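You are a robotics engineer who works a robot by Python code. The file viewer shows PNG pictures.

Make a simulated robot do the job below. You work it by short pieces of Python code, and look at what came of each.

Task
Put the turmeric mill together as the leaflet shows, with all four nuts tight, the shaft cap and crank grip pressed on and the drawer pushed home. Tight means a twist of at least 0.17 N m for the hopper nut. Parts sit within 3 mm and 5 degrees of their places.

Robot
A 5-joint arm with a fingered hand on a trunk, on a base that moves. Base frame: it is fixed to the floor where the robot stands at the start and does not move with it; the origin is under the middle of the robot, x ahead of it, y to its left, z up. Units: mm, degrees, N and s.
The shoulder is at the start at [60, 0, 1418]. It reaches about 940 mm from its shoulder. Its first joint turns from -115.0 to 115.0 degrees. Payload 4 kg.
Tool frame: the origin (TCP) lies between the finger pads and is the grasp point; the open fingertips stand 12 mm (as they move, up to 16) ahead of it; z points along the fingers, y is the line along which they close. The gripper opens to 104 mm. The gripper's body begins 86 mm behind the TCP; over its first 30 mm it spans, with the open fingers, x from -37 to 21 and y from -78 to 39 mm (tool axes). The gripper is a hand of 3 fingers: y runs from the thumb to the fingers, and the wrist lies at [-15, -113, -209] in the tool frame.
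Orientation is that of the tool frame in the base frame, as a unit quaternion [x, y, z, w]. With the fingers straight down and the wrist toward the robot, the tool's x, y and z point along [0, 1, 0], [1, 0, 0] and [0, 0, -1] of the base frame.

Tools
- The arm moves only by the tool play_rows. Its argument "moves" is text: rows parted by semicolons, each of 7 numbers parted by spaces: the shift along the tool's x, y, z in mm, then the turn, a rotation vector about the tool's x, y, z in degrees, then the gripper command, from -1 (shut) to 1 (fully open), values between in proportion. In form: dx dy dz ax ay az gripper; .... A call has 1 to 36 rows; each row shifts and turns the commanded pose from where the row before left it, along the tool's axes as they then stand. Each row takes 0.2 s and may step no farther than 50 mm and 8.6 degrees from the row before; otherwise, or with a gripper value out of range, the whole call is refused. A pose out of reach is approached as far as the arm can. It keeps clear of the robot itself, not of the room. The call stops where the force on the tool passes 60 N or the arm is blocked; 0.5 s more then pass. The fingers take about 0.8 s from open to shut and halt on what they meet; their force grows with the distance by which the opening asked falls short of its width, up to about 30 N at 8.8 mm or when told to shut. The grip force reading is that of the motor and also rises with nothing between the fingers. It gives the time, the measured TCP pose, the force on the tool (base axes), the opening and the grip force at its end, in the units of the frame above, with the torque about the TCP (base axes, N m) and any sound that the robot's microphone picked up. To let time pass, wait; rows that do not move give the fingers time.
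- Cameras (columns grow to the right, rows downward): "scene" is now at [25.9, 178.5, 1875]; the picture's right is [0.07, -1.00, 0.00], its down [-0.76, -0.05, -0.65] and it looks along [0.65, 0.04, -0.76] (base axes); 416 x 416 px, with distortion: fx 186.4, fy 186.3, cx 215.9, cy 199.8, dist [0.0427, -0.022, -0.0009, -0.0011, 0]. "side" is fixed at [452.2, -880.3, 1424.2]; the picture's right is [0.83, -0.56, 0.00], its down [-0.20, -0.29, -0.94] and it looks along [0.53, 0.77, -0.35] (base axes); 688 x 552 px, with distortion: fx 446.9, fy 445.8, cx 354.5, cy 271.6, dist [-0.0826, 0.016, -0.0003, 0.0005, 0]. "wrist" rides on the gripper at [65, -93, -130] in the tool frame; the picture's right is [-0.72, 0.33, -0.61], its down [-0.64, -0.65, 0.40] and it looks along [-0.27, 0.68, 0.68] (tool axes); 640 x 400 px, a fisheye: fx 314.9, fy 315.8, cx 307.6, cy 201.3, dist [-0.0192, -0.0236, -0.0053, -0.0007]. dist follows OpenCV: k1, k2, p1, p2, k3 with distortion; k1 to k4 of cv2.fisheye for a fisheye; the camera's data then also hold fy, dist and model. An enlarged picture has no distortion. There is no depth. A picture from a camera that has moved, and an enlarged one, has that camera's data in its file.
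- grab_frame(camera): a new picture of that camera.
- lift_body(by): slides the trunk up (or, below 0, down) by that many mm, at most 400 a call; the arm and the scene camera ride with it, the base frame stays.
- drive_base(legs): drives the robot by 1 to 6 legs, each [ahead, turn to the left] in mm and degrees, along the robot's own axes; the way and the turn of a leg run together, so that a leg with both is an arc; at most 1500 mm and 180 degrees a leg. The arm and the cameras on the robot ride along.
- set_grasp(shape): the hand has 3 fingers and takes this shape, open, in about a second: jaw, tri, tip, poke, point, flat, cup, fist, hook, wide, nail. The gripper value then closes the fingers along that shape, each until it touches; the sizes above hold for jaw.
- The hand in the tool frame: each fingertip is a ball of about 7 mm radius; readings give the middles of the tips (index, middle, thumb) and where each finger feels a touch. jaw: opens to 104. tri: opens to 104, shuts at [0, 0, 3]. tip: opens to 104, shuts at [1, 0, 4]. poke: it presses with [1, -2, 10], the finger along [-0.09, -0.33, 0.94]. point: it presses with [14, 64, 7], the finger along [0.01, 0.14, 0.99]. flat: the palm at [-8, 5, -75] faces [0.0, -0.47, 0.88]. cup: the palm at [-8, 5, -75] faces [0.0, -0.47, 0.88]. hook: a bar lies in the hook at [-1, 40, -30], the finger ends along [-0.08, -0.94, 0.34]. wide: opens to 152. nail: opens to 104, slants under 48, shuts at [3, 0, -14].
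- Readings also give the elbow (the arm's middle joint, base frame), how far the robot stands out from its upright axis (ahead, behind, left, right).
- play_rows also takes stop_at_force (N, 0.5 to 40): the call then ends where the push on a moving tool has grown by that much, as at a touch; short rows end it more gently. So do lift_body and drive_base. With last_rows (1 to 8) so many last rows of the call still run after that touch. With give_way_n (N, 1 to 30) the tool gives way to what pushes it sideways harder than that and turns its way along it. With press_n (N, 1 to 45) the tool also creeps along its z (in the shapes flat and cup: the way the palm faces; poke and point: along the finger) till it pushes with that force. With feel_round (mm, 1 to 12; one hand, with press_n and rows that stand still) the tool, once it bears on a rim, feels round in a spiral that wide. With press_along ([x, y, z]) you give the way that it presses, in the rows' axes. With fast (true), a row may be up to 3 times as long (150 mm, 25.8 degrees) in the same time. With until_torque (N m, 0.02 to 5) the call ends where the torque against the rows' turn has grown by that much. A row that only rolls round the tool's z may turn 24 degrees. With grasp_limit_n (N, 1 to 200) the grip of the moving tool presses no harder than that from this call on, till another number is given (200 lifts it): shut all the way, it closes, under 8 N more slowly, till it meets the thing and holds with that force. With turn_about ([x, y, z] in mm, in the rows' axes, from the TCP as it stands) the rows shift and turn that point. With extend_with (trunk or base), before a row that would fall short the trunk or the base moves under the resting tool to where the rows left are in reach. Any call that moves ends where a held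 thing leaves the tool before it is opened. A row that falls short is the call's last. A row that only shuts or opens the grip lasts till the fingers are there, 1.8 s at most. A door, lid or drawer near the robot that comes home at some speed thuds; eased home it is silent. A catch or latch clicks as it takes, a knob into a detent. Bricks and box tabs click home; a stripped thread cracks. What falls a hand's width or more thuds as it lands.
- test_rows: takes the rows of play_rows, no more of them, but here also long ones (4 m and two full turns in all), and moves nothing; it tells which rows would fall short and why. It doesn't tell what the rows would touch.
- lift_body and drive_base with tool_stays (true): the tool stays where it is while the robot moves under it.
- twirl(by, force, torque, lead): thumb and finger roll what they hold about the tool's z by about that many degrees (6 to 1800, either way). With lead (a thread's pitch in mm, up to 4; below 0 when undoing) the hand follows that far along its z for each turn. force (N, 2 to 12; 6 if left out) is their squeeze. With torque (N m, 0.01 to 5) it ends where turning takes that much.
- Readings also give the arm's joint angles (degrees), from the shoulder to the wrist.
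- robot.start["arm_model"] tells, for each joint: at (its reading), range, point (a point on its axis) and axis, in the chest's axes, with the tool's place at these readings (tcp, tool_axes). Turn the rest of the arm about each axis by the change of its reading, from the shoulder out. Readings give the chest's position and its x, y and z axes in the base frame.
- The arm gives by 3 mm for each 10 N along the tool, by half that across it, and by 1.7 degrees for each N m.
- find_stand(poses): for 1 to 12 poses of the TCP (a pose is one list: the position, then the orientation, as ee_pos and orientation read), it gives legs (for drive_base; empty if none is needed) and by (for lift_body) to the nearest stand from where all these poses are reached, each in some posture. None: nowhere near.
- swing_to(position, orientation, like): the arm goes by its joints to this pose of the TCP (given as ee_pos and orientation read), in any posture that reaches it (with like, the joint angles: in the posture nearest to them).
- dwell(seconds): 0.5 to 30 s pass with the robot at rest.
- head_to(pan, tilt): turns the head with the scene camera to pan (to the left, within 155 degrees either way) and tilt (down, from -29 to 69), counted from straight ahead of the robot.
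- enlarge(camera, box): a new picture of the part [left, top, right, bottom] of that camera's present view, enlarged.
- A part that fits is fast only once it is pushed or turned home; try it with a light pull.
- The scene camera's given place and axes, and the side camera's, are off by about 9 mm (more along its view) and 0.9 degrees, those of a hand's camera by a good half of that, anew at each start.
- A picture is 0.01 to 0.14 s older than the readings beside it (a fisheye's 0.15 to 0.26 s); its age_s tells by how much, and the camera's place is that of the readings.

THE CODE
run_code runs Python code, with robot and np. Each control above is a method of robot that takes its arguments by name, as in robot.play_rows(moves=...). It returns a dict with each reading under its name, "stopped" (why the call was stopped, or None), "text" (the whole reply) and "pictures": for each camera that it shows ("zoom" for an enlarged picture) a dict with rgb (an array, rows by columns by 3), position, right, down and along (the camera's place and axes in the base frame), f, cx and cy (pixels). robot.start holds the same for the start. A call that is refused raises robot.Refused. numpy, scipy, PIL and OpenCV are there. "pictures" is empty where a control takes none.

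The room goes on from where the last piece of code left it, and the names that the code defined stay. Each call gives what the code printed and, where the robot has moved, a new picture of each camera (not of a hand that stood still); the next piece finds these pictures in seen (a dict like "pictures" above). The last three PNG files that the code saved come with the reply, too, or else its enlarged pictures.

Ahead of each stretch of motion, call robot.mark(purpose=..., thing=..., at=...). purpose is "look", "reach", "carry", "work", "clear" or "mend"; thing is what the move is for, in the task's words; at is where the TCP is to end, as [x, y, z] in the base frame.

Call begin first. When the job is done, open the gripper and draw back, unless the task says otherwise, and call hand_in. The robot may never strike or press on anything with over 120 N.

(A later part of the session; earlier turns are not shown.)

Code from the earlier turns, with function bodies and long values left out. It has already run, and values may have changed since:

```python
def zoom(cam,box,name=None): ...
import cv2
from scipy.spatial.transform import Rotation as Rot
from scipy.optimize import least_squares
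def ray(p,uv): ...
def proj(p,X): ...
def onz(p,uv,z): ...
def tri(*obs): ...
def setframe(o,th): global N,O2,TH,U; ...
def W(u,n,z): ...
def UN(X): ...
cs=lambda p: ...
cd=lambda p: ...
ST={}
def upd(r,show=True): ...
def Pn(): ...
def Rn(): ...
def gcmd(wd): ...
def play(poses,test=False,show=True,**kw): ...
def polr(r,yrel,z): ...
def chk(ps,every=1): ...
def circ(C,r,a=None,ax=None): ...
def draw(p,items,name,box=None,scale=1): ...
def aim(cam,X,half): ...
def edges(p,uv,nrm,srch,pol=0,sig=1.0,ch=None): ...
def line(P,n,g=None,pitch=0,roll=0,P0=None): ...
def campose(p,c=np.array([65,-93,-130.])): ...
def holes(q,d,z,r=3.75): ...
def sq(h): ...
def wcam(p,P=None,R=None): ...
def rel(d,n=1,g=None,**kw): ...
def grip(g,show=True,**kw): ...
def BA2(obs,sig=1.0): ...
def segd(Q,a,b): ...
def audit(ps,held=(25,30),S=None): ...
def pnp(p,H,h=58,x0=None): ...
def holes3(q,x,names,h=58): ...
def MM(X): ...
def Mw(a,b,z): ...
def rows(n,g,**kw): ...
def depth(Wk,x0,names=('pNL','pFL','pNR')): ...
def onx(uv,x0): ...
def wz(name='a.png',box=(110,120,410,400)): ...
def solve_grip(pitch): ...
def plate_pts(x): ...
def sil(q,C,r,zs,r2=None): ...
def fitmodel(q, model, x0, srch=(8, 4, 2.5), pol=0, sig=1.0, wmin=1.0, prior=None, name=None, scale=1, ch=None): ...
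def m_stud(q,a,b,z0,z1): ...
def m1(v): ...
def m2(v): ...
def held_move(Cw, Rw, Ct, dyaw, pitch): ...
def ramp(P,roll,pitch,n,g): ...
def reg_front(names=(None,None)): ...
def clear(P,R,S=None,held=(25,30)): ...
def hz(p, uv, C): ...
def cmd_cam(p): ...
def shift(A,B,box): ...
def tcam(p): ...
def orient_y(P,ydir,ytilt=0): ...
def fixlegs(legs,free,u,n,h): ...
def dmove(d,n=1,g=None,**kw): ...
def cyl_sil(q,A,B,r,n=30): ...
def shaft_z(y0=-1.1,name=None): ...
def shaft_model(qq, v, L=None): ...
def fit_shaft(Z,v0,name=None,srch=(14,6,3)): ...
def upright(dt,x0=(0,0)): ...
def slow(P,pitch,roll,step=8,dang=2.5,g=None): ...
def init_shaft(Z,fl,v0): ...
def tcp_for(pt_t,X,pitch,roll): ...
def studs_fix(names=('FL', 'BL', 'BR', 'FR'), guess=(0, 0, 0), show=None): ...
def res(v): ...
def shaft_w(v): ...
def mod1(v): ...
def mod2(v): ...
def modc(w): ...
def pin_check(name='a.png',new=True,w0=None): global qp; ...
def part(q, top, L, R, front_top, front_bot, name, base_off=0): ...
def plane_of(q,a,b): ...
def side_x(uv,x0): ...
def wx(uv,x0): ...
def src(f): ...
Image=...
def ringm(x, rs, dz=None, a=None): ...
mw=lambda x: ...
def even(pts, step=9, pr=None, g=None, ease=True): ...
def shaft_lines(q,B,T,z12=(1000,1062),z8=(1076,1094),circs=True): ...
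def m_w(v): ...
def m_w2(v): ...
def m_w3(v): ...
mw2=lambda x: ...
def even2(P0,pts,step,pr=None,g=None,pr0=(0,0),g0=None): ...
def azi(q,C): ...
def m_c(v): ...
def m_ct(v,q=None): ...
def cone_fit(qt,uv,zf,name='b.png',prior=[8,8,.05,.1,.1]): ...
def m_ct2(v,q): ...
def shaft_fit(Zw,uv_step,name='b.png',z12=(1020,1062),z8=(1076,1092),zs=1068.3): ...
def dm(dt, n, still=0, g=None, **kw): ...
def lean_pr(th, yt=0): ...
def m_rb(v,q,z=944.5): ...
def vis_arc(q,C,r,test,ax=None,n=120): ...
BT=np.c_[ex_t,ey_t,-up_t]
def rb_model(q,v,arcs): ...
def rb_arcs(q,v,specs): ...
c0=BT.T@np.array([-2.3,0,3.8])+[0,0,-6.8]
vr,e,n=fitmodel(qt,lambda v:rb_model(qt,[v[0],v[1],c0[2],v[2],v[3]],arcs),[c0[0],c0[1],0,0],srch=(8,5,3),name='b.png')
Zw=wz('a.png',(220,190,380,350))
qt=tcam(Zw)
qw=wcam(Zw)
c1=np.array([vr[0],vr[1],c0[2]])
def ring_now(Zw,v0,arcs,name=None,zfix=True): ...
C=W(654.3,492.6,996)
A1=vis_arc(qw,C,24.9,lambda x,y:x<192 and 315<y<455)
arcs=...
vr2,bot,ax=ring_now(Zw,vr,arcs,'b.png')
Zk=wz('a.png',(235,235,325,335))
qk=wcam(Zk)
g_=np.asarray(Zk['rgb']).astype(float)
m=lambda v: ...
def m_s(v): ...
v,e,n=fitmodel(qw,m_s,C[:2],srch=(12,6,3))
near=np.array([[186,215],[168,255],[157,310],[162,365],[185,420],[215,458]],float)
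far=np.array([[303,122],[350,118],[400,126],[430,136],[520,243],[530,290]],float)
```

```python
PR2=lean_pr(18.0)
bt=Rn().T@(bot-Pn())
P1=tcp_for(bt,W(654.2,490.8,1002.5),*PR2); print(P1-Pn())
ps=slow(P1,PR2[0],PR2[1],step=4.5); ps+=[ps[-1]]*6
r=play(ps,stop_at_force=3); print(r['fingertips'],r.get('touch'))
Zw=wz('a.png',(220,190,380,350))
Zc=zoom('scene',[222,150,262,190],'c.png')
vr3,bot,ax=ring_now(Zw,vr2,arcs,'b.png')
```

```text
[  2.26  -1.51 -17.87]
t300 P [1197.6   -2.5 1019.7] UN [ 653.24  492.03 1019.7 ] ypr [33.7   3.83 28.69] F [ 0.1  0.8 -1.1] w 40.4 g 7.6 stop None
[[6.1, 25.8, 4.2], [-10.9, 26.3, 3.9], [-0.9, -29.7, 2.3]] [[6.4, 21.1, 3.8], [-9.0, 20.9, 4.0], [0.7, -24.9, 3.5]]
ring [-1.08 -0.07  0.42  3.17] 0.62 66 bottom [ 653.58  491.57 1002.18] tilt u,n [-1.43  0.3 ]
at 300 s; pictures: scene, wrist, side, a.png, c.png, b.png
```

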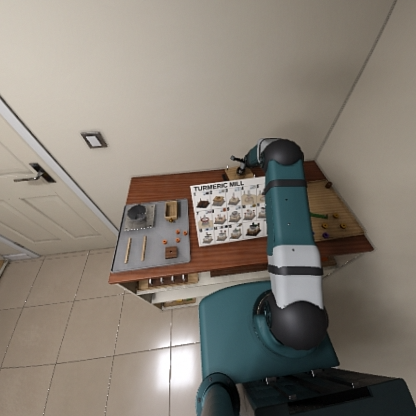

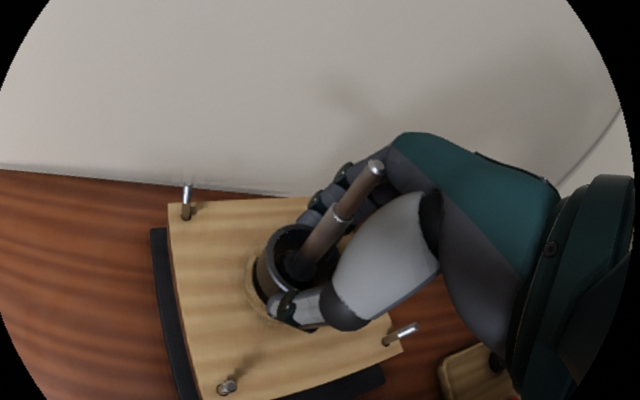

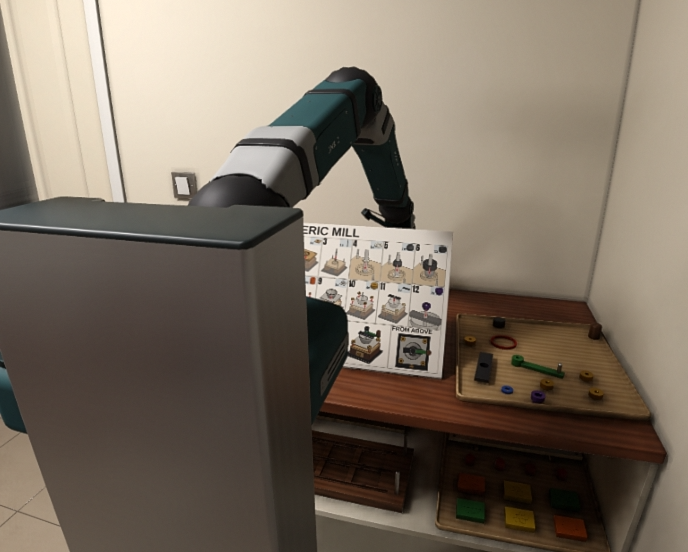

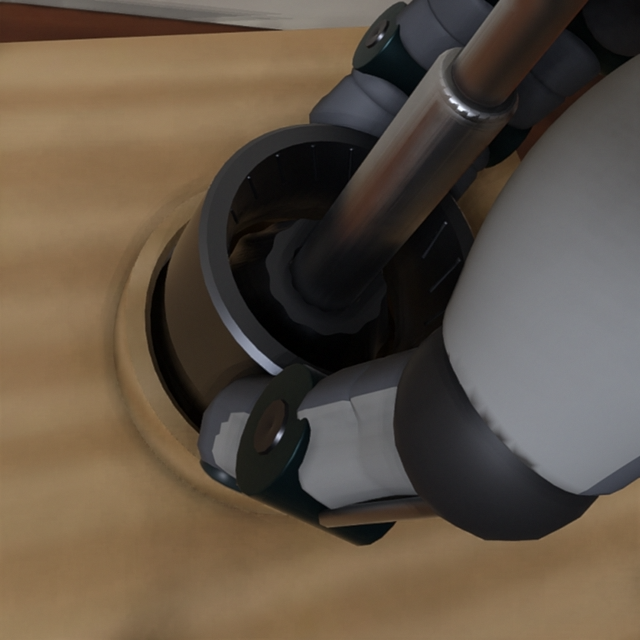

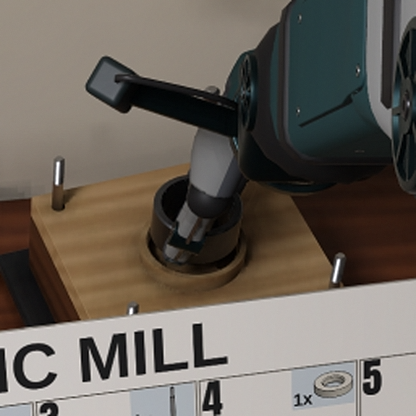

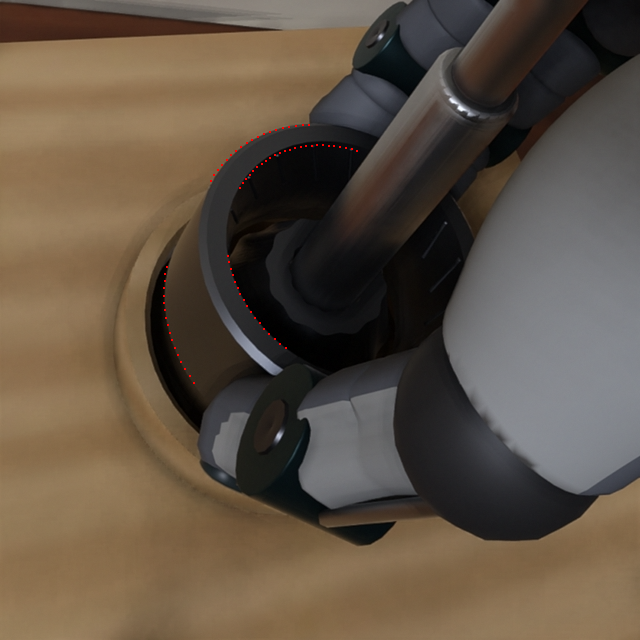

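```python
qw=wcam(Zw)
A1=vis_arc(qw,C,25.9,lambda x,y:x<192 and 245<y<420)
v,e,n=fitmodel(qw,lambda v:[circ(np.r_[v[:2],996],25.9,a) for a in A1],C[:2],srch=(10,5,3),name='c.png',scale=1.2); print('collar',UN(np.r_[v[:2],0]),e,n); cc=v.copy()
v,e,n=fitmodel(qw,lambda v:cyl_sil(qw,np.r_[v[:2],1022],np.r_[v[:2],1060],6)+[circ(np.r_[v[:2],1068.3],5.9,azi(qw,C)+np.linspace(-60,60,20))],C[:2],srch=(14,6,3)); print('shaft',UN(np.r_[v[:2],0]),e,n)
print('ring',UN(bot))
```

```text
collar [653.49 490.96   0.  ] 0.1 24
shaft [654.87 493.09   0.  ] 0.25 61
ring [ 653.58  491.57 1002.18]
at 300 s; pictures: c.png
```

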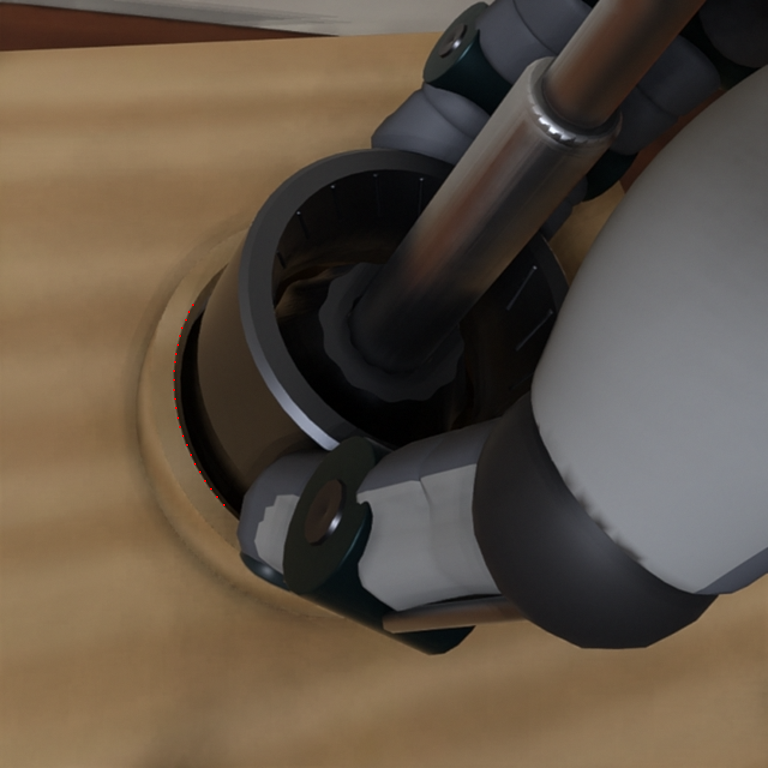

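```python
r=dmove(U*.5+N*.2+[0,0,-13],7,stop_at_force=3)
Zw=wz('a.png',(220,190,380,350))
Zc=zoom('scene',[222,150,262,190],'c.png')
vr3,bot,ax=ring_now(Zw,vr3,arcs)
```

```text
t302 P [1199.2   -3.4 1011.8] UN [ 654.97  492.64 1011.8 ] ypr [33.56  3.86 28.53] F [-0.6  0.9  0.5] w 40.3 g 8.5 stop stopped in row 7: the force on the tool changed by as much as was asked; the commanded pose now lies on the row's line, as far along as the tool got
tips [[6.1, 25.8, 4.2], [-11.6, 24.4, 2.7], [0.0, -30.8, 3.3]] touch [[6.1, 21.1, 4.6], [-11.9, 22.2, 7.0], [0.1, -25.2, 2.9]]
ring [-0.35 -0.73  1.02  4.17] 0.38 57 bottom [653.97 491.98 994.27] tilt u,n [-2.49  0.29]
at 302 s; pictures: scene, wrist, side, a.png, c.png
```

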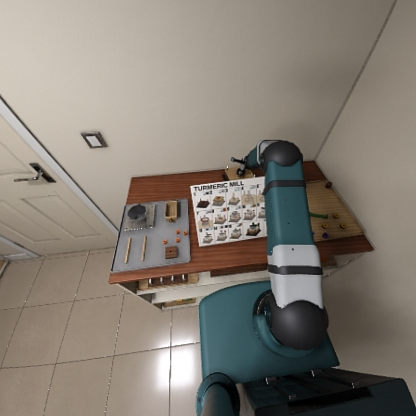

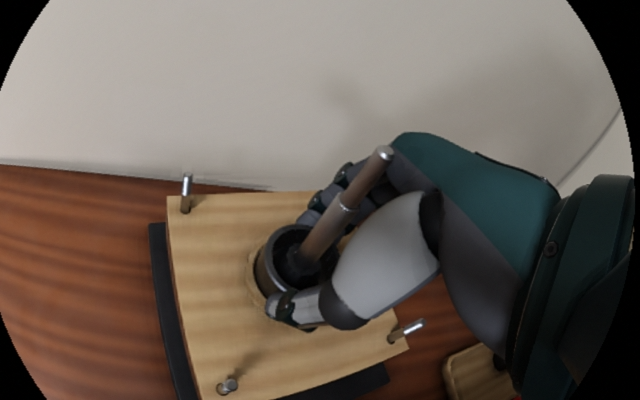

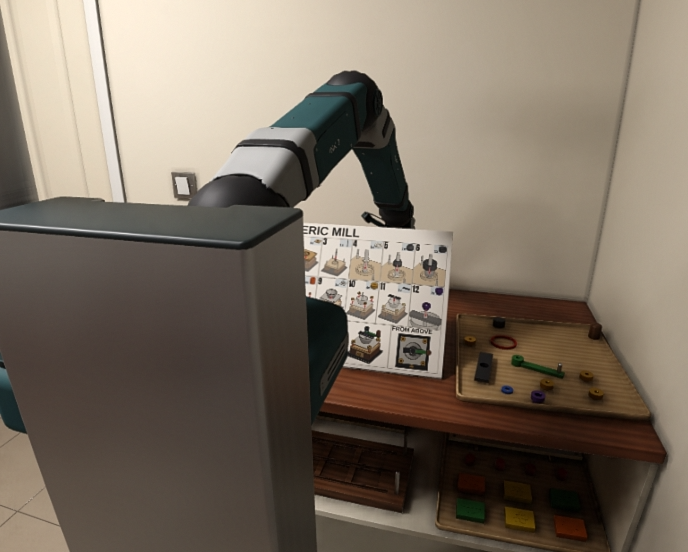

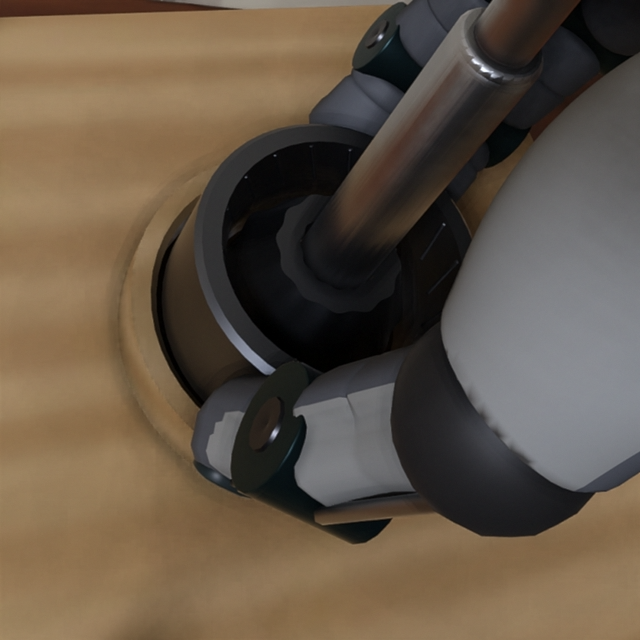

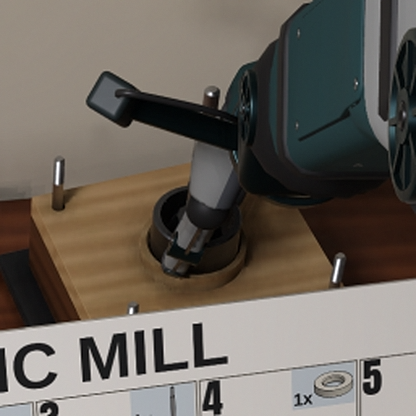

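```python
robot.mark(purpose='clear',thing='ring burr',at=[float(a) for a in Pn()+[0,0,110]])
r=grip(gcmd(60)); print(r.get('heard'))
Zw=wz('a.png',(220,190,380,350))
Zc=zoom('scene',[222,150,262,190],'c.png')
```

```text
t304 P [1199.1   -3.3 1011.6] UN [ 654.83  492.63 1011.6 ] ypr [33.55  3.81 28.71] F [-0.2  0.2  0.9] w 59.2 g 0.1 stop None
tips [[6.4, 37.4, 4.0], [-11.3, 37.9, 4.8], [0.7, -37.7, 2.9]] touch None
None
at 304 s; pictures: scene, wrist, side, a.png, c.png
```

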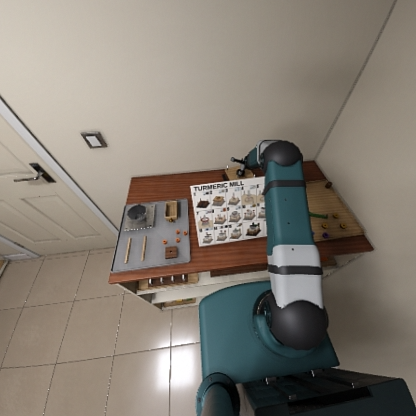

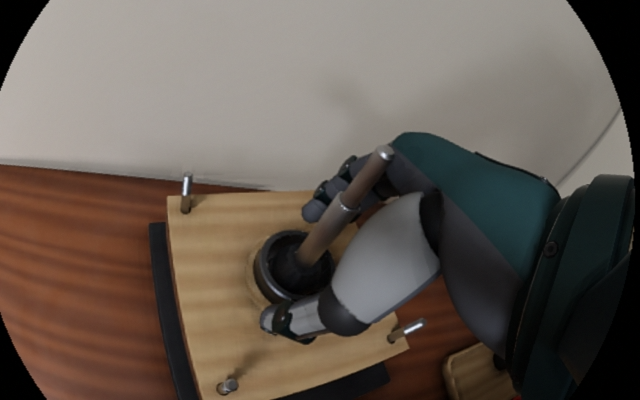

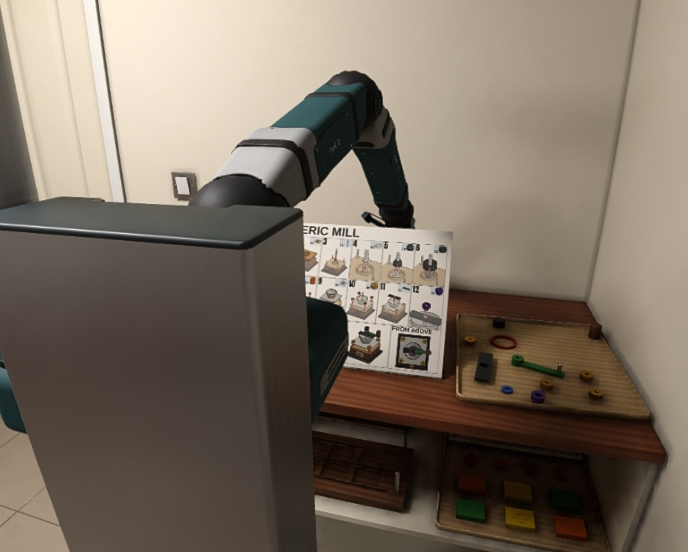

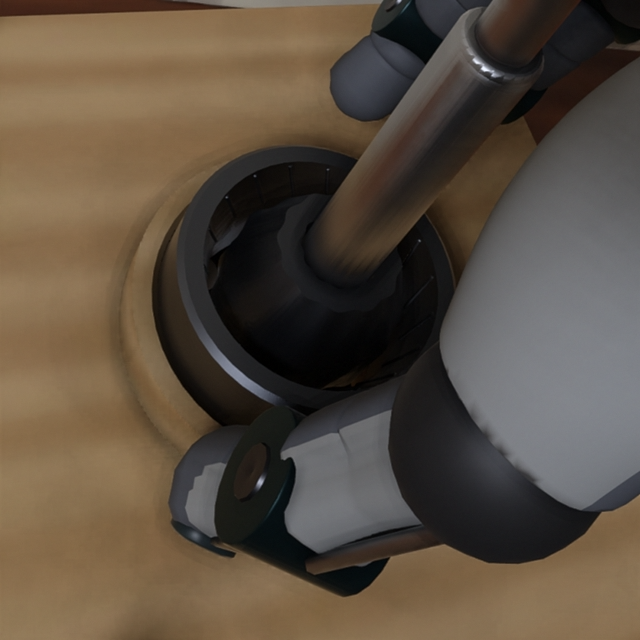

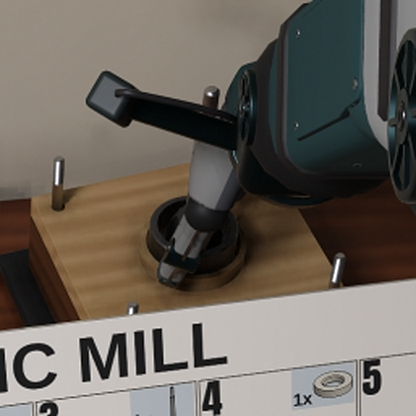

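```python
qw=wcam(Zw); C=W(654.3,492,1006)
a1=vis_arc(qw,C-[0,0,.8],24.5,lambda x,y:(y<210 and x<350) or (x>420 and 200<y<290)); a2=vis_arc(qw,C,20,lambda x,y:(x<330 and y>150 and not(x>300 and y<300)) )
def mr(v):
    R=Rot.from_rotvec(np.radians([v[3],v[4],0])).as_matrix(); return [circ(np.array(v[:3])-[0,0,.8],24.5,a,(R[:,0],R[:,1])) for a in a1]+[circ(np.array(v[:3]),20,a,(R[:,0],R[:,1])) for a in a2]
v,e,n=fitmodel(qw,mr,np.r_[C,0,0],srch=(10,5,3),name='b.png'); print(UN(v[:3]),v[3:],e,n)
Zl=zoom('scene',[190,205,235,232],'a.png')
Zs=zoom('side',[478,322,528,362],'c.png')
```

```text
[ 653.44  491.28 1009.39] [-1.71  1.37] 0.31 78
at 304 s; pictures: b.png, a.png, c.png
```

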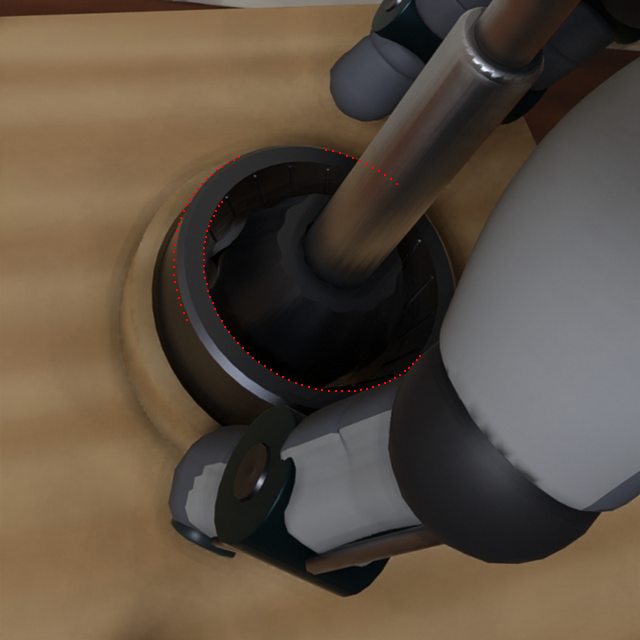

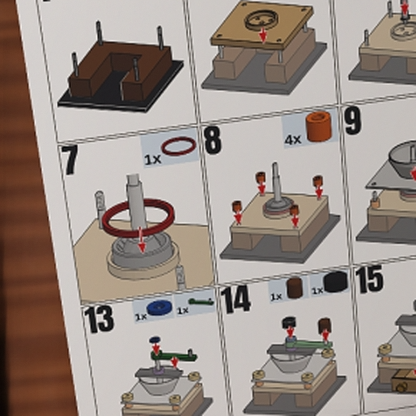

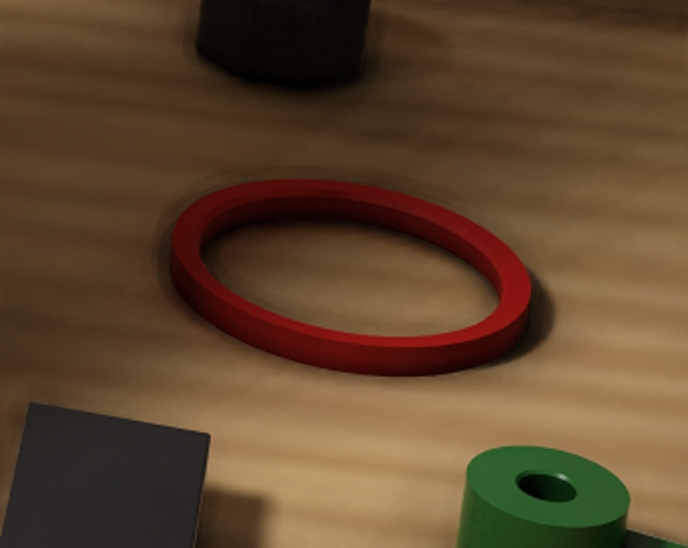

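```python
r=dm((0,0,-118),5)
Zc=zoom('scene',[226,154,258,186],'c.png'); qc=cs(Zc)
Zw=wz('a.png',(200,270,330,400)); qw=wcam(Zw)
r=upd(robot.set_grasp(shape='nail')); ST['g']=1.0
C=W(654.3,492,996)
def two(q,v): 
    a0=azi(q,C)
    return [circ(np.r_[v[:2],996],29.1,a0+np.r_[np.linspace(-110,110,50)]),circ(np.r_[v[:2],v[2]-.5],24.3,a0+180+np.r_[np.linspace(-80,-25,16)]),circ(np.r_[v[:2],v[2]-.5],24.3,a0+180+np.r_[np.linspace(25,80,16)]),circ(np.r_[v[:2],v[2]],20,a0+np.linspace(-70,70,30))]
v,e,n=fitmodel(qc,lambda v:two(qc,v),np.r_[C[:2],1006],srch=(5,3,2),name='b.png',scale=2); print(UN(np.r_[v[:2],v[2]]),e,n)
```

```text
t305 P [1199.2   -3.  1129.4] UN [ 654.67  492.9  1129.4 ] ypr [33.7   3.83 28.69] F [ 0.6  0.  -0.2] w 59.3 g 0.0 stop None
tips [[6.4, 37.4, 4.0], [-11.2, 37.0, 3.7], [0.7, -37.7, 2.9]] touch None None
t306 P [1199.6   -2.7 1127.6] UN [ 654.71  493.4  1127.6 ] ypr [33.7   3.83 28.69] F [ 0.1 -0.3 -0.2] w 94.3 g 0.0 stop None
[ 654.65  494.42 1004.69] 0.29 73
at 306 s; pictures: scene, wrist, side, c.png, a.png, b.png
```

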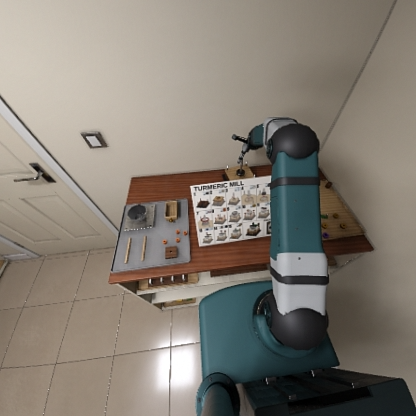

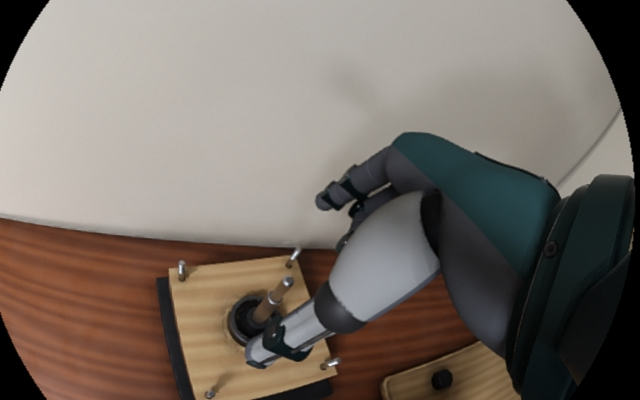

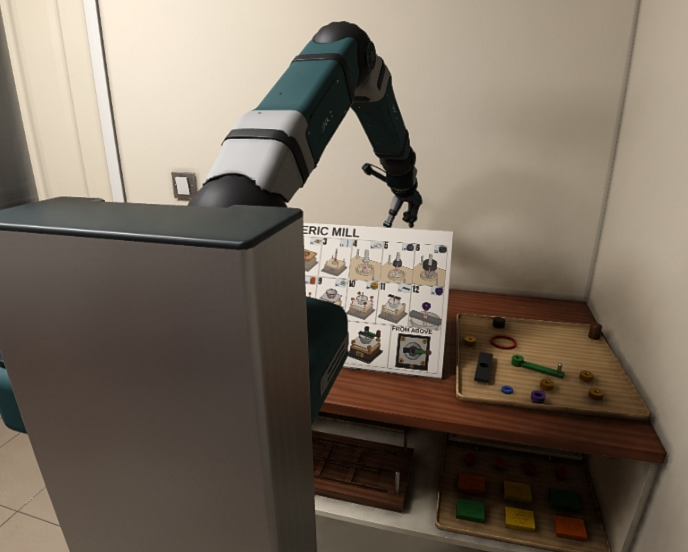

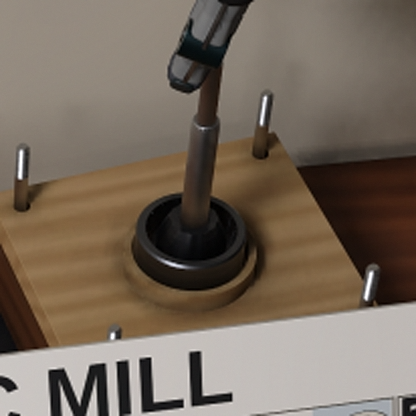

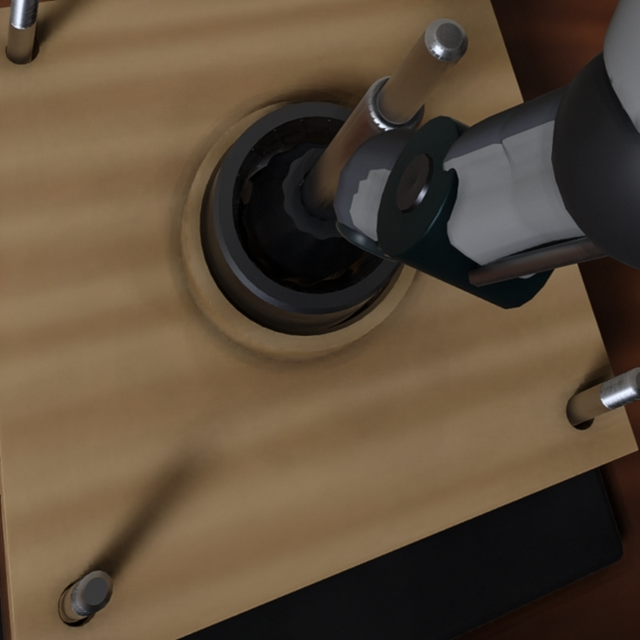

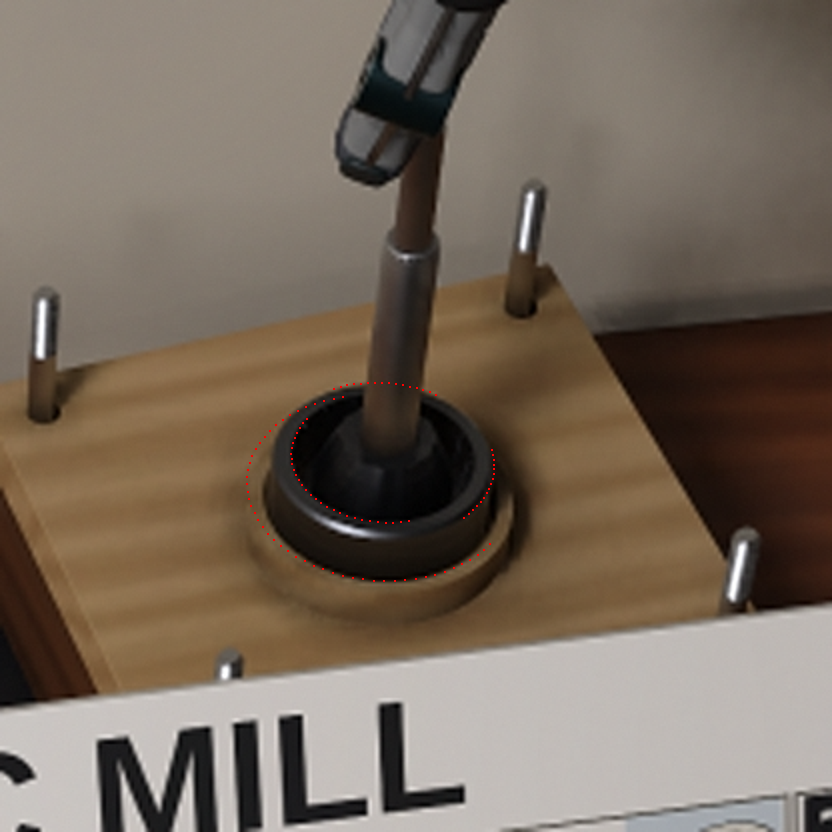

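```python
print(UN(circ(W(0,0,0),10,np.array([0.]))[0]))
def azi(q,C):
    w=q['position']-C; return np.degrees(np.arctan2(w@N,w@U))
def two(q,v):
    a0=azi(q,C)
    return [circ(np.r_[v[:2],v[3]],25.9,a0+np.linspace(-80,80,40)),circ(np.r_[v[:2],v[2]-.5],24.3,a0+180+np.r_[np.linspace(-80,-25,16)]),circ(np.r_[v[:2],v[2]-.5],24.3,a0+180+np.r_[np.linspace(25,80,16)]),circ(np.r_[v[:2],v[2]],20,a0+np.linspace(-70,70,30))]
v,e,n=fitmodel(qc,lambda v:two(qc,[v[0],v[1],v[2],996]),np.r_[C[:2],1006],srch=(5,3,2),name='b.png',scale=2); print(UN(np.r_[v[:2],v[2]]),e,n)
def two_w(v):
    a0=azi(qw,C)
    return [circ(np.r_[v[:2],996],25.9,a0+np.linspace(-75,50,40)),circ(np.r_[v[:2],v[2]-.8],24.5,a0+180+np.linspace(20,80,24)),circ(np.r_[v[:2],v[2]],20,a0+np.linspace(-100,50,30))]
v,e,n=fitmodel(qw,two_w,np.r_[C[:2],1006],srch=(8,4,2),name='a.png',scale=1.3); print(UN(np.r_[v[:2],v[2]]),e,n)
```

```text
[10. -0.  0.]
[ 654.12  491.08 1007.46] 0.2 78
[ 654.96  491.5  1008.05] 0.31 81
at 306 s; pictures: b.png, a.png
```

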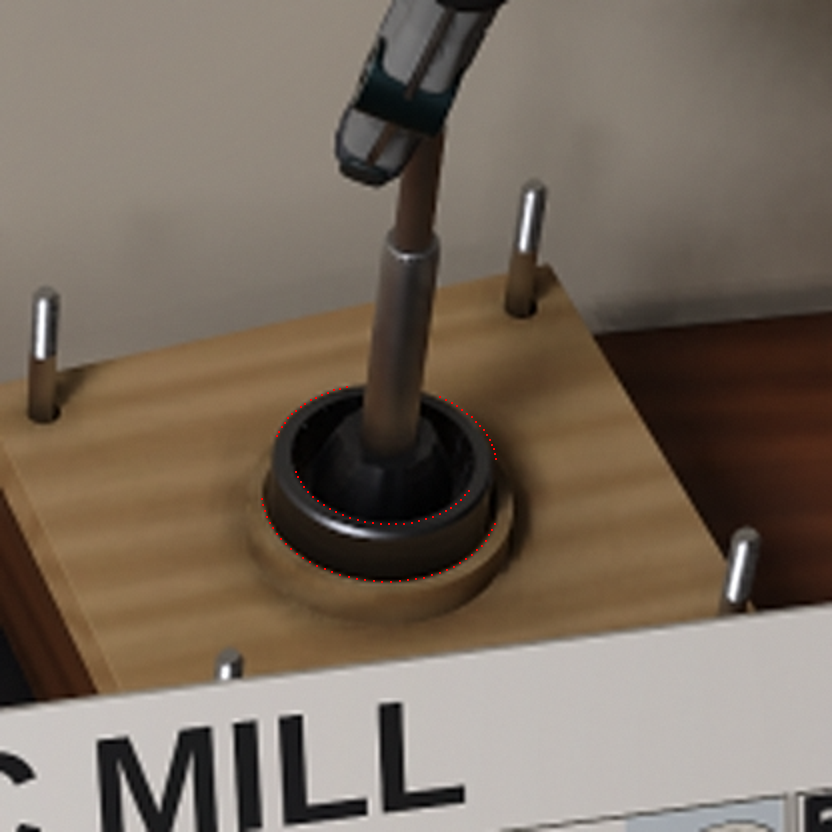

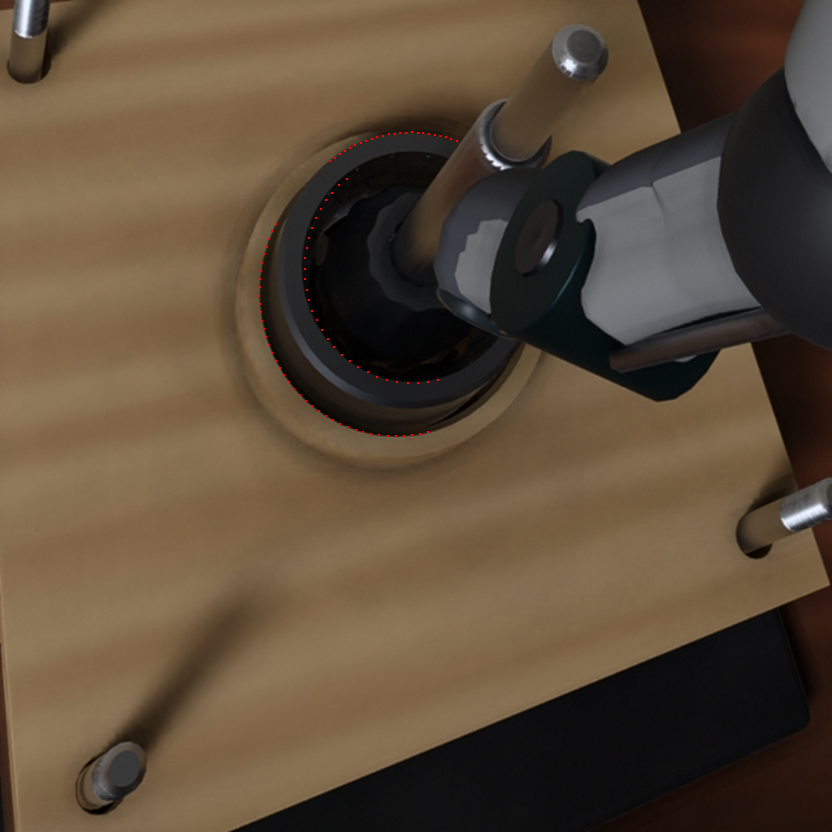

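```python
PR=lean_pr(19)
RR=W(935,302,924.5)
P1=tcp_for(np.array([1.5,-.7,-5.]),RR+[0,0,30],*PR)
robot.mark(purpose='reach',thing='red ring',at=[float(a) for a in P1-[0,0,22]])
ps=even([W(750,470,1128),W(860,425,1090),W(925,350,1020),W(935,308,975),P1],step=28,pr=[PR]*5,g=gcmd(62)); ps+=[ps[-1]]*5
print(audit(ps,held=(0,5)), clear(P1-[0,0,25],ps[-1][1],None,(0,5)))
r=play(ps,grasp_limit_n=20); print(r['fingertips'])
Zs=zoom('side',[465,290,555,370],'a.png')
Zw=wz('b.png',(220,180,400,360))
```

```text
rows 23 leaflet gap 23 cam at [934.86 309.24 978.02] D 518..587 wall 56
True (38.3, 'cam')
t311 P [1241.5 -339.   950.6] UN [935.82 304.11 950.6 ] ypr [ 5.1   4.03 29.42] F [-0.2  0.3 -1. ] w 62.1 g 0.0 stop None
[[0.2, 38.2, -3.4], [-9.3, -4.8, -47.1], [0.3, -39.3, -4.3]]
at 311 s; pictures: scene, wrist, side, a.png, b.png
```

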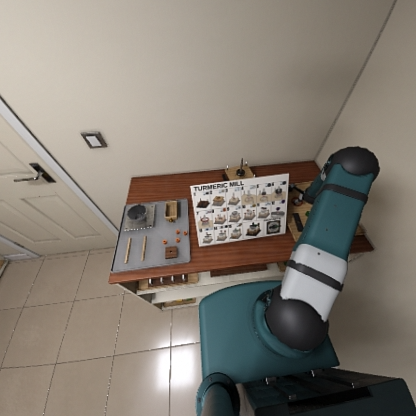

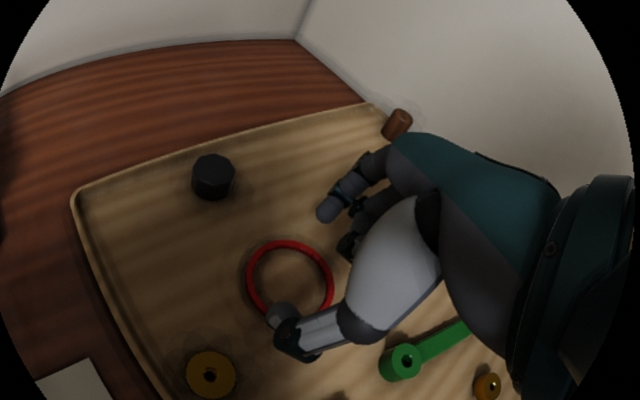

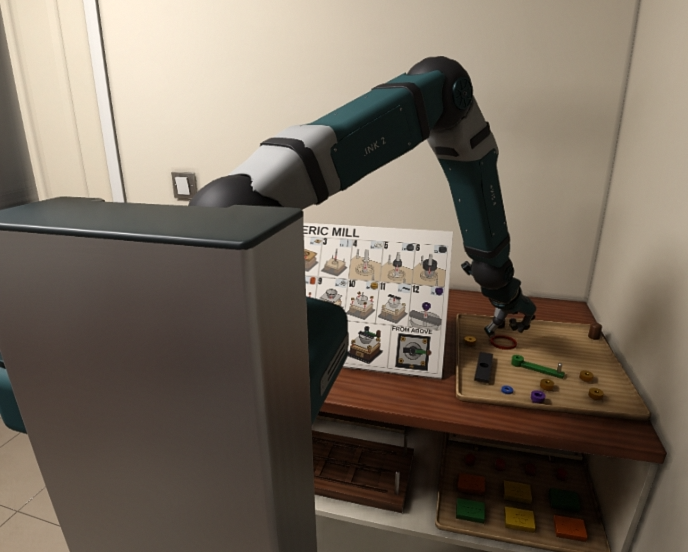

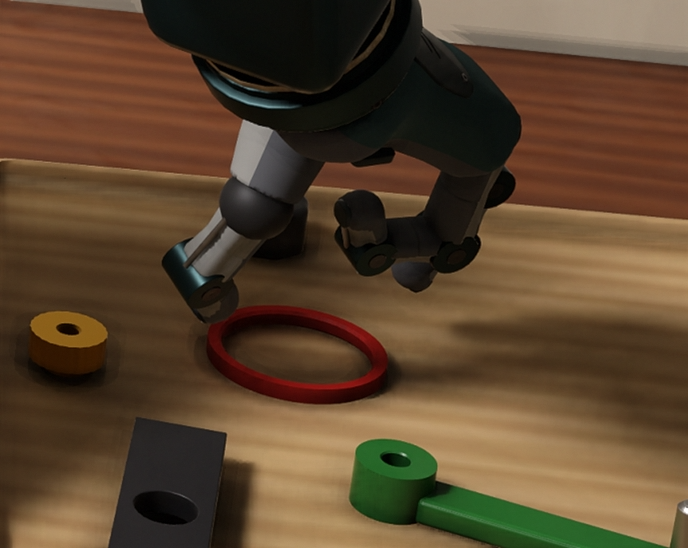

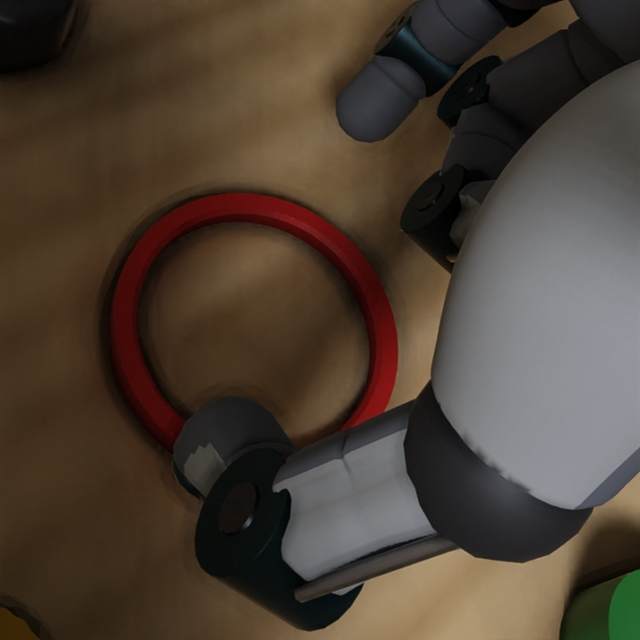

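```python
qw=wcam(Zw); qs=cd(Zs)
X=onz(qw,np.array([257,337.]),929.5); print(UN(X))
def red_fit(qw,X,z,name='b.png',test=None):
    a0=azi(qw,X); 
    t=test or (lambda x,y:y<400)
    A=vis_arc(qw,np.r_[X[:2],z],29,t); far=[a[np.cos(np.radians(a-a0))<-.1] for a in A]; far=[a for a in far if len(a)>3]
    B=vis_arc(qw,np.r_[X[:2],z],25,t); near=[a[np.cos(np.radians(a-a0))>.1] for a in B]; near=[a for a in near if len(a)>3]
    return fitmodel(qw,lambda v:[circ(np.r_[v[:2],z],v[2],a) for a in far]+[circ(np.r_[v[:2],z-.7],v[3],a) for a in near],np.r_[X[:2],29,25],srch=(8,5,3),name=name,ch=1)
try:
    for z in (927.5,929.5):
        v,e,n=red_fit(qw,X,z); print(z,UN(np.r_[v[:2],z]),v[2:],e,n)
except Exception as ex: print(ex)
X2,e=tri((qw,proj(qw,np.r_[v[:2],z])),(qs,(297.5,348))); print(UN(X2),e)
ft=np.array(ST['fingertips']); print(proj(qs,Pn()+ft@Rn().T), proj(qw,Pn()+ft@Rn().T))
```

```text
[931.32 299.45 929.5 ]
matmul: Input operand 1 does not have enough dimensions (has 0, gufunc core with signature (n?,k),(k,m?)->(n?,m?) requires 1)
[ 898.59  182.93 1075.65] [78.7, 78.7]
[[407.97 260.44]
 [353.3  204.49]
 [208.34 289.38]] [[366.4  110.33]
 [520.07 232.95]
 [228.12 450.16]]
at 311 s; pictures: none, as the robot has not moved
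```

```python
def red_fit(qw,X,z,name='b.png',test=None):
    a0=azi(qw,X); t=test or (lambda x,y:y<400)
    A=vis_arc(qw,np.r_[X[:2],z],29,t); far=[a[np.cos(np.radians(a-a0))<-.1] for a in A]; far=[a for a in far if len(a)>3]
    B=vis_arc(qw,np.r_[X[:2],z],25,t); near=[a[np.cos(np.radians(a-a0))>.1] for a in B]; near=[a for a in near if len(a)>3]
    return fitmodel(qw,lambda v:[circ(np.r_[v[:2],z],v[2],a) for a in far]+[circ(np.r_[v[:2],z-.7],25,a) for a in near],np.r_[X[:2],29],srch=(8,5,3),name=name,ch=np.array([1.,-1,0]))
for z in (927.5,929.5):
    v,e,n=red_fit(qw,X,z); print(z,UN(np.r_[v[:2],z]),v[2:],e,n)
X2,e=tri((qw,proj(qw,np.r_[v[:2],z])),(qs,(297.5,348))); print(UN(X2),e)
```

```text
927.5 [934.75 301.61 927.5 ] [24.96] 0.13 73
929.5 [930.81 298.37 929.5 ] [28.54] 0.6 33
[933.53 299.04 927.58] [1.5, 1.5]
at 311 s; pictures: b.png
```

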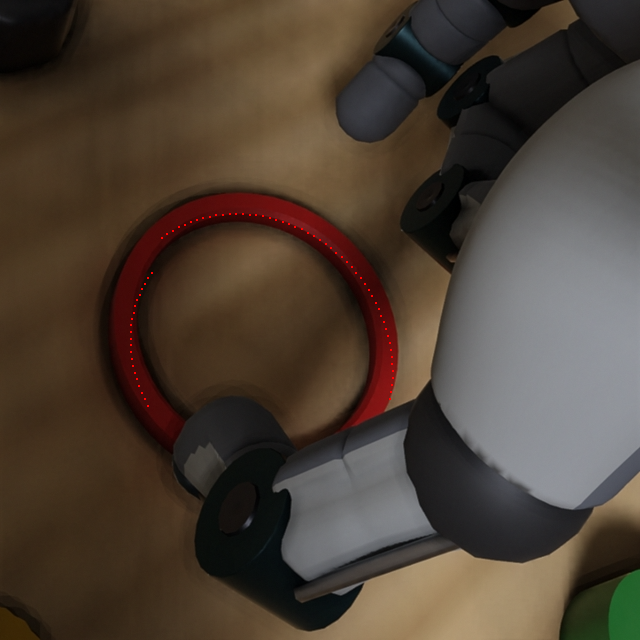

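```python
def red_mask(q):
    a=np.asarray(q['rgb']).astype(float); return ((a[...,0]>2.2*a[...,1]+8)&(a[...,0]>35)).astype(np.uint8)
def red_pts(q,test):
    m=red_mask(q); m=cv2.morphologyEx(m,cv2.MORPH_OPEN,np.ones((3,3),np.uint8)); cs_,_=cv2.findContours(m,cv2.RETR_LIST,cv2.CHAIN_APPROX_NONE)
    P=np.vstack([c[:,0,:] for c in cs_ if len(c)>80]).astype(float); return P[[bool(test(*p)) for p in P]]
def red_res(q,P,C,ax,ro=29,ri=25,h=5):
    # signed distance of each outline ray from the ring's solid, by its nearest edge circle
    d=ray(q,P); o=q['position']; rr=[]
    for hh in (0,h):
        Cc=C+ax*hh; t=((Cc-o)@ax)/(d@ax); X=o+d*t[:,None]; rr.append(np.linalg.norm(X-Cc,axis=1))
    rr=np.array(rr); outer=rr.mean(0)>(ro+ri)/2
    return np.where(outer,rr.min(0)-ro,rr.max(0)-ri)
P_=red_pts(qw,lambda x,y:y<395)
for z in (927.5,929.5):
    s=least_squares(lambda v:red_res(qw,P_,np.r_[v[:2],z],np.array([0,0,-1.]),v[2],v[3],v[4]),np.r_[W(934,301,0)[:2],29,25,4.5],loss='cauchy',f_scale=.3); print(z,UN(np.r_[s.x[:2],z]),s.x[2:],np.median(abs(s.fun)))
v=s.x
X2,e=tri((qw,proj(qw,np.r_[v[:2],z])),(qs,(297.5,348))); print(UN(X2),e)
```

```text
927.5 [935.43 301.92 927.5 ] [29.53 25.65  5.04] 0.1378608011202367
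929.5 [934.32 301.56 929.5 ] [29.2  25.35  4.98] 0.13671785597912134
[935.36 301.93 927.08] [0.3, 0.3]
at 311 s; pictures: none, as the robot has not moved
```

```python
RR=np.r_[v[:2],924.5]; RR=W(934.3,301.6,924.5)
P1=tcp_for(np.array([0.5,-.55,-3.9]),RR+[0,0,10.5],*PR); Pa=P1+[0,0,12]; print(P1-Pn())
ps=line(Pa,2,pitch=PR[0],roll=PR[1])+line(P1,3,pitch=PR[0],roll=PR[1],P0=Pa); ps+=[ps[-1]]*5
r=play(ps,stop_at_force=3); print(r['fingertips'],r.get('touch'))
Zs=zoom('side',[475,310,535,360],'a.png')
Zw=wz('b.png',(220,180,400,360)); qw=wcam(Zw)
P_=red_pts(qw,lambda x,y:(y<380 and x<395))
s=least_squares(lambda v:red_res(qw,P_,np.r_[v[:2],929.5],np.array([0,0,-1.]),29.2,25.35,5),RR[:2],loss='cauchy',f_scale=.3); print(UN(np.r_[s.x[:2],929.5]),np.median(abs(s.fun)))
ft=np.array(r['fingertips']); M=Pn()+Rn()@(ft[0]+ft[2])/2; print('mid',UN(M), BT.T@Rn().T@(np.r_[s.x[:2],929.5]-M))
```

```text
[ -2.12   0.08 -19.45]
t313 P [1238.4 -339.9  931.5] UN [934.46 301.19 931.5 ] ypr [ 5.1   4.03 29.42] F [0.5 0.3 0. ] w 62.1 g 0.1 stop None
[[0.2, 38.2, -3.4], [-9.3, -4.8, -47.1], [0.3, -39.3, -4.3]] None
[933.26 300.34 929.5 ] 0.13681340967123035
mid [934.5  300.04 935.22] [ 1.02 -0.9   5.7 ]
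at 313 s; pictures: scene, wrist, side, a.png, b.png
```

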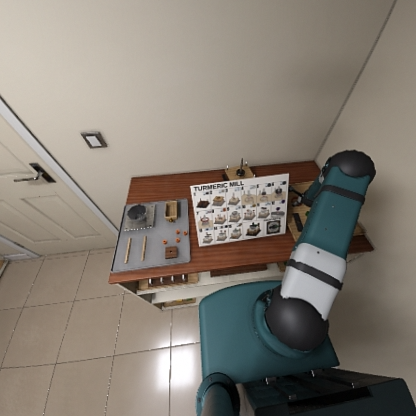

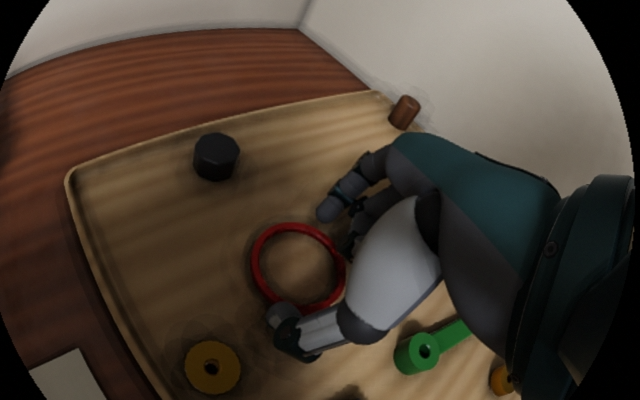

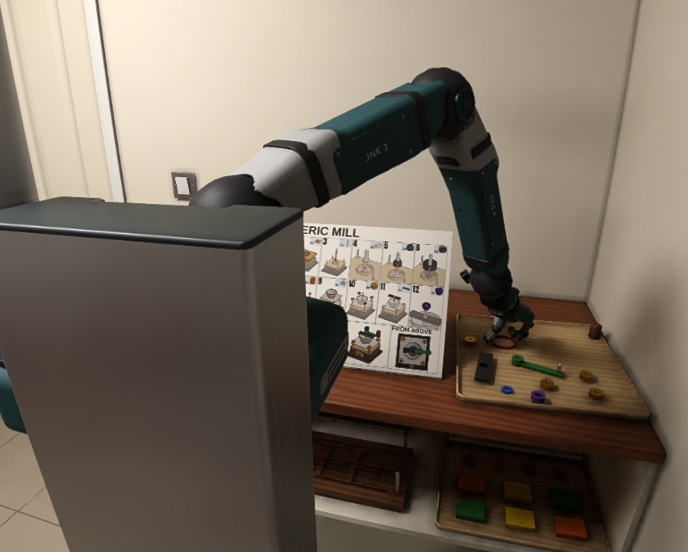

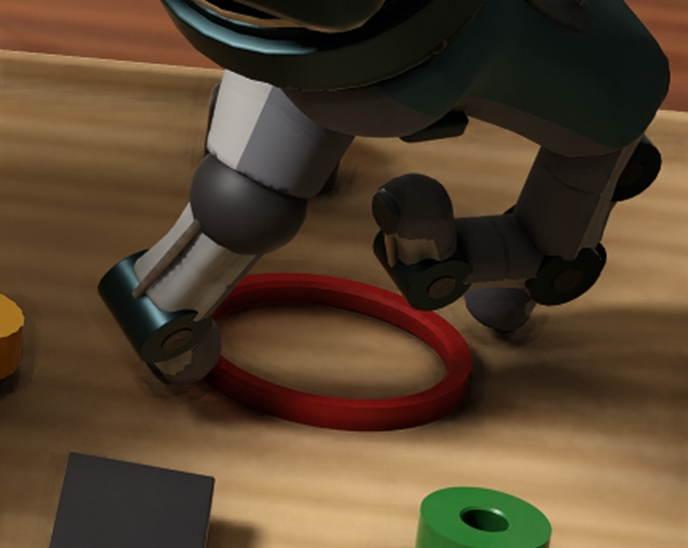

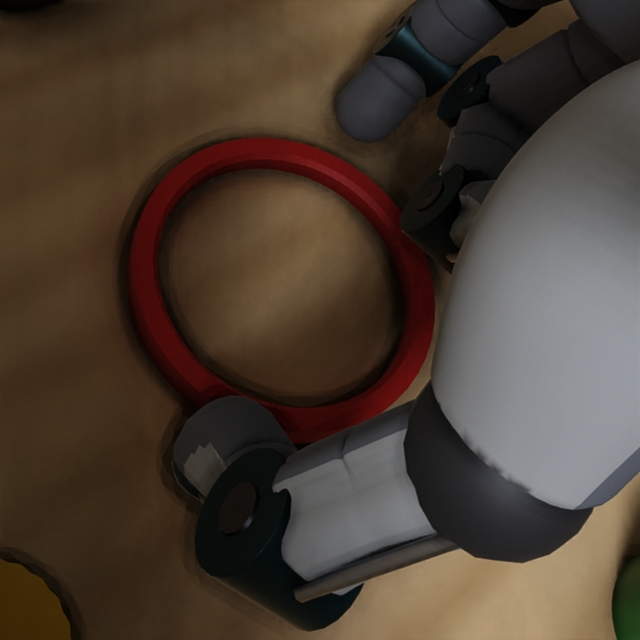

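```python
g0=ST['g']
r=upd(robot.play_rows(moves='-0.3 -0.8 1.5 0 0 0 %.3f; '%g0+'; '.join(['0 0 0 0 0 0 %.3f'%g0]*4),press_n=4)); print(r['fingertips'],r.get('touch'))
r=rows(6,gcmd(58),press_n=4,grasp_limit_n=6)
Zs=zoom('side',[475,310,535,360],'a.png')
Zw=wz('b.png',(220,180,400,360)); qw=wcam(Zw)
```

```text
t314 P [1239.2 -337.9  930.7] UN [933.48 303.1  930.7 ] ypr [ 5.39  3.75 29.53] F [ 0.2 -2.   4.4] w 61.9 g 0.1 stop None
[[0.2, 38.2, -3.4], [-9.3, -4.8, -47.1], [-0.8, -39.3, -5.7]] [None, None, [-3.7, -37.3, 5.3]]
t317 P [1239.3 -338.6  926.8] UN [934.07 302.72 926.8 ] ypr [ 5.42  3.76 29.78] F [-0.2  0.3  4.1] w 57.5 g 1.3 stop None
tips [[-0.5, 34.1, -5.6], [-8.9, -4.0, -52.3], [0.2, -33.2, -8.4]] touch [[-3.1, 30.0, -2.8], None, [-1.2, -30.5, 0.8]]
at 317 s; pictures: scene, wrist, side, a.png, b.png
```

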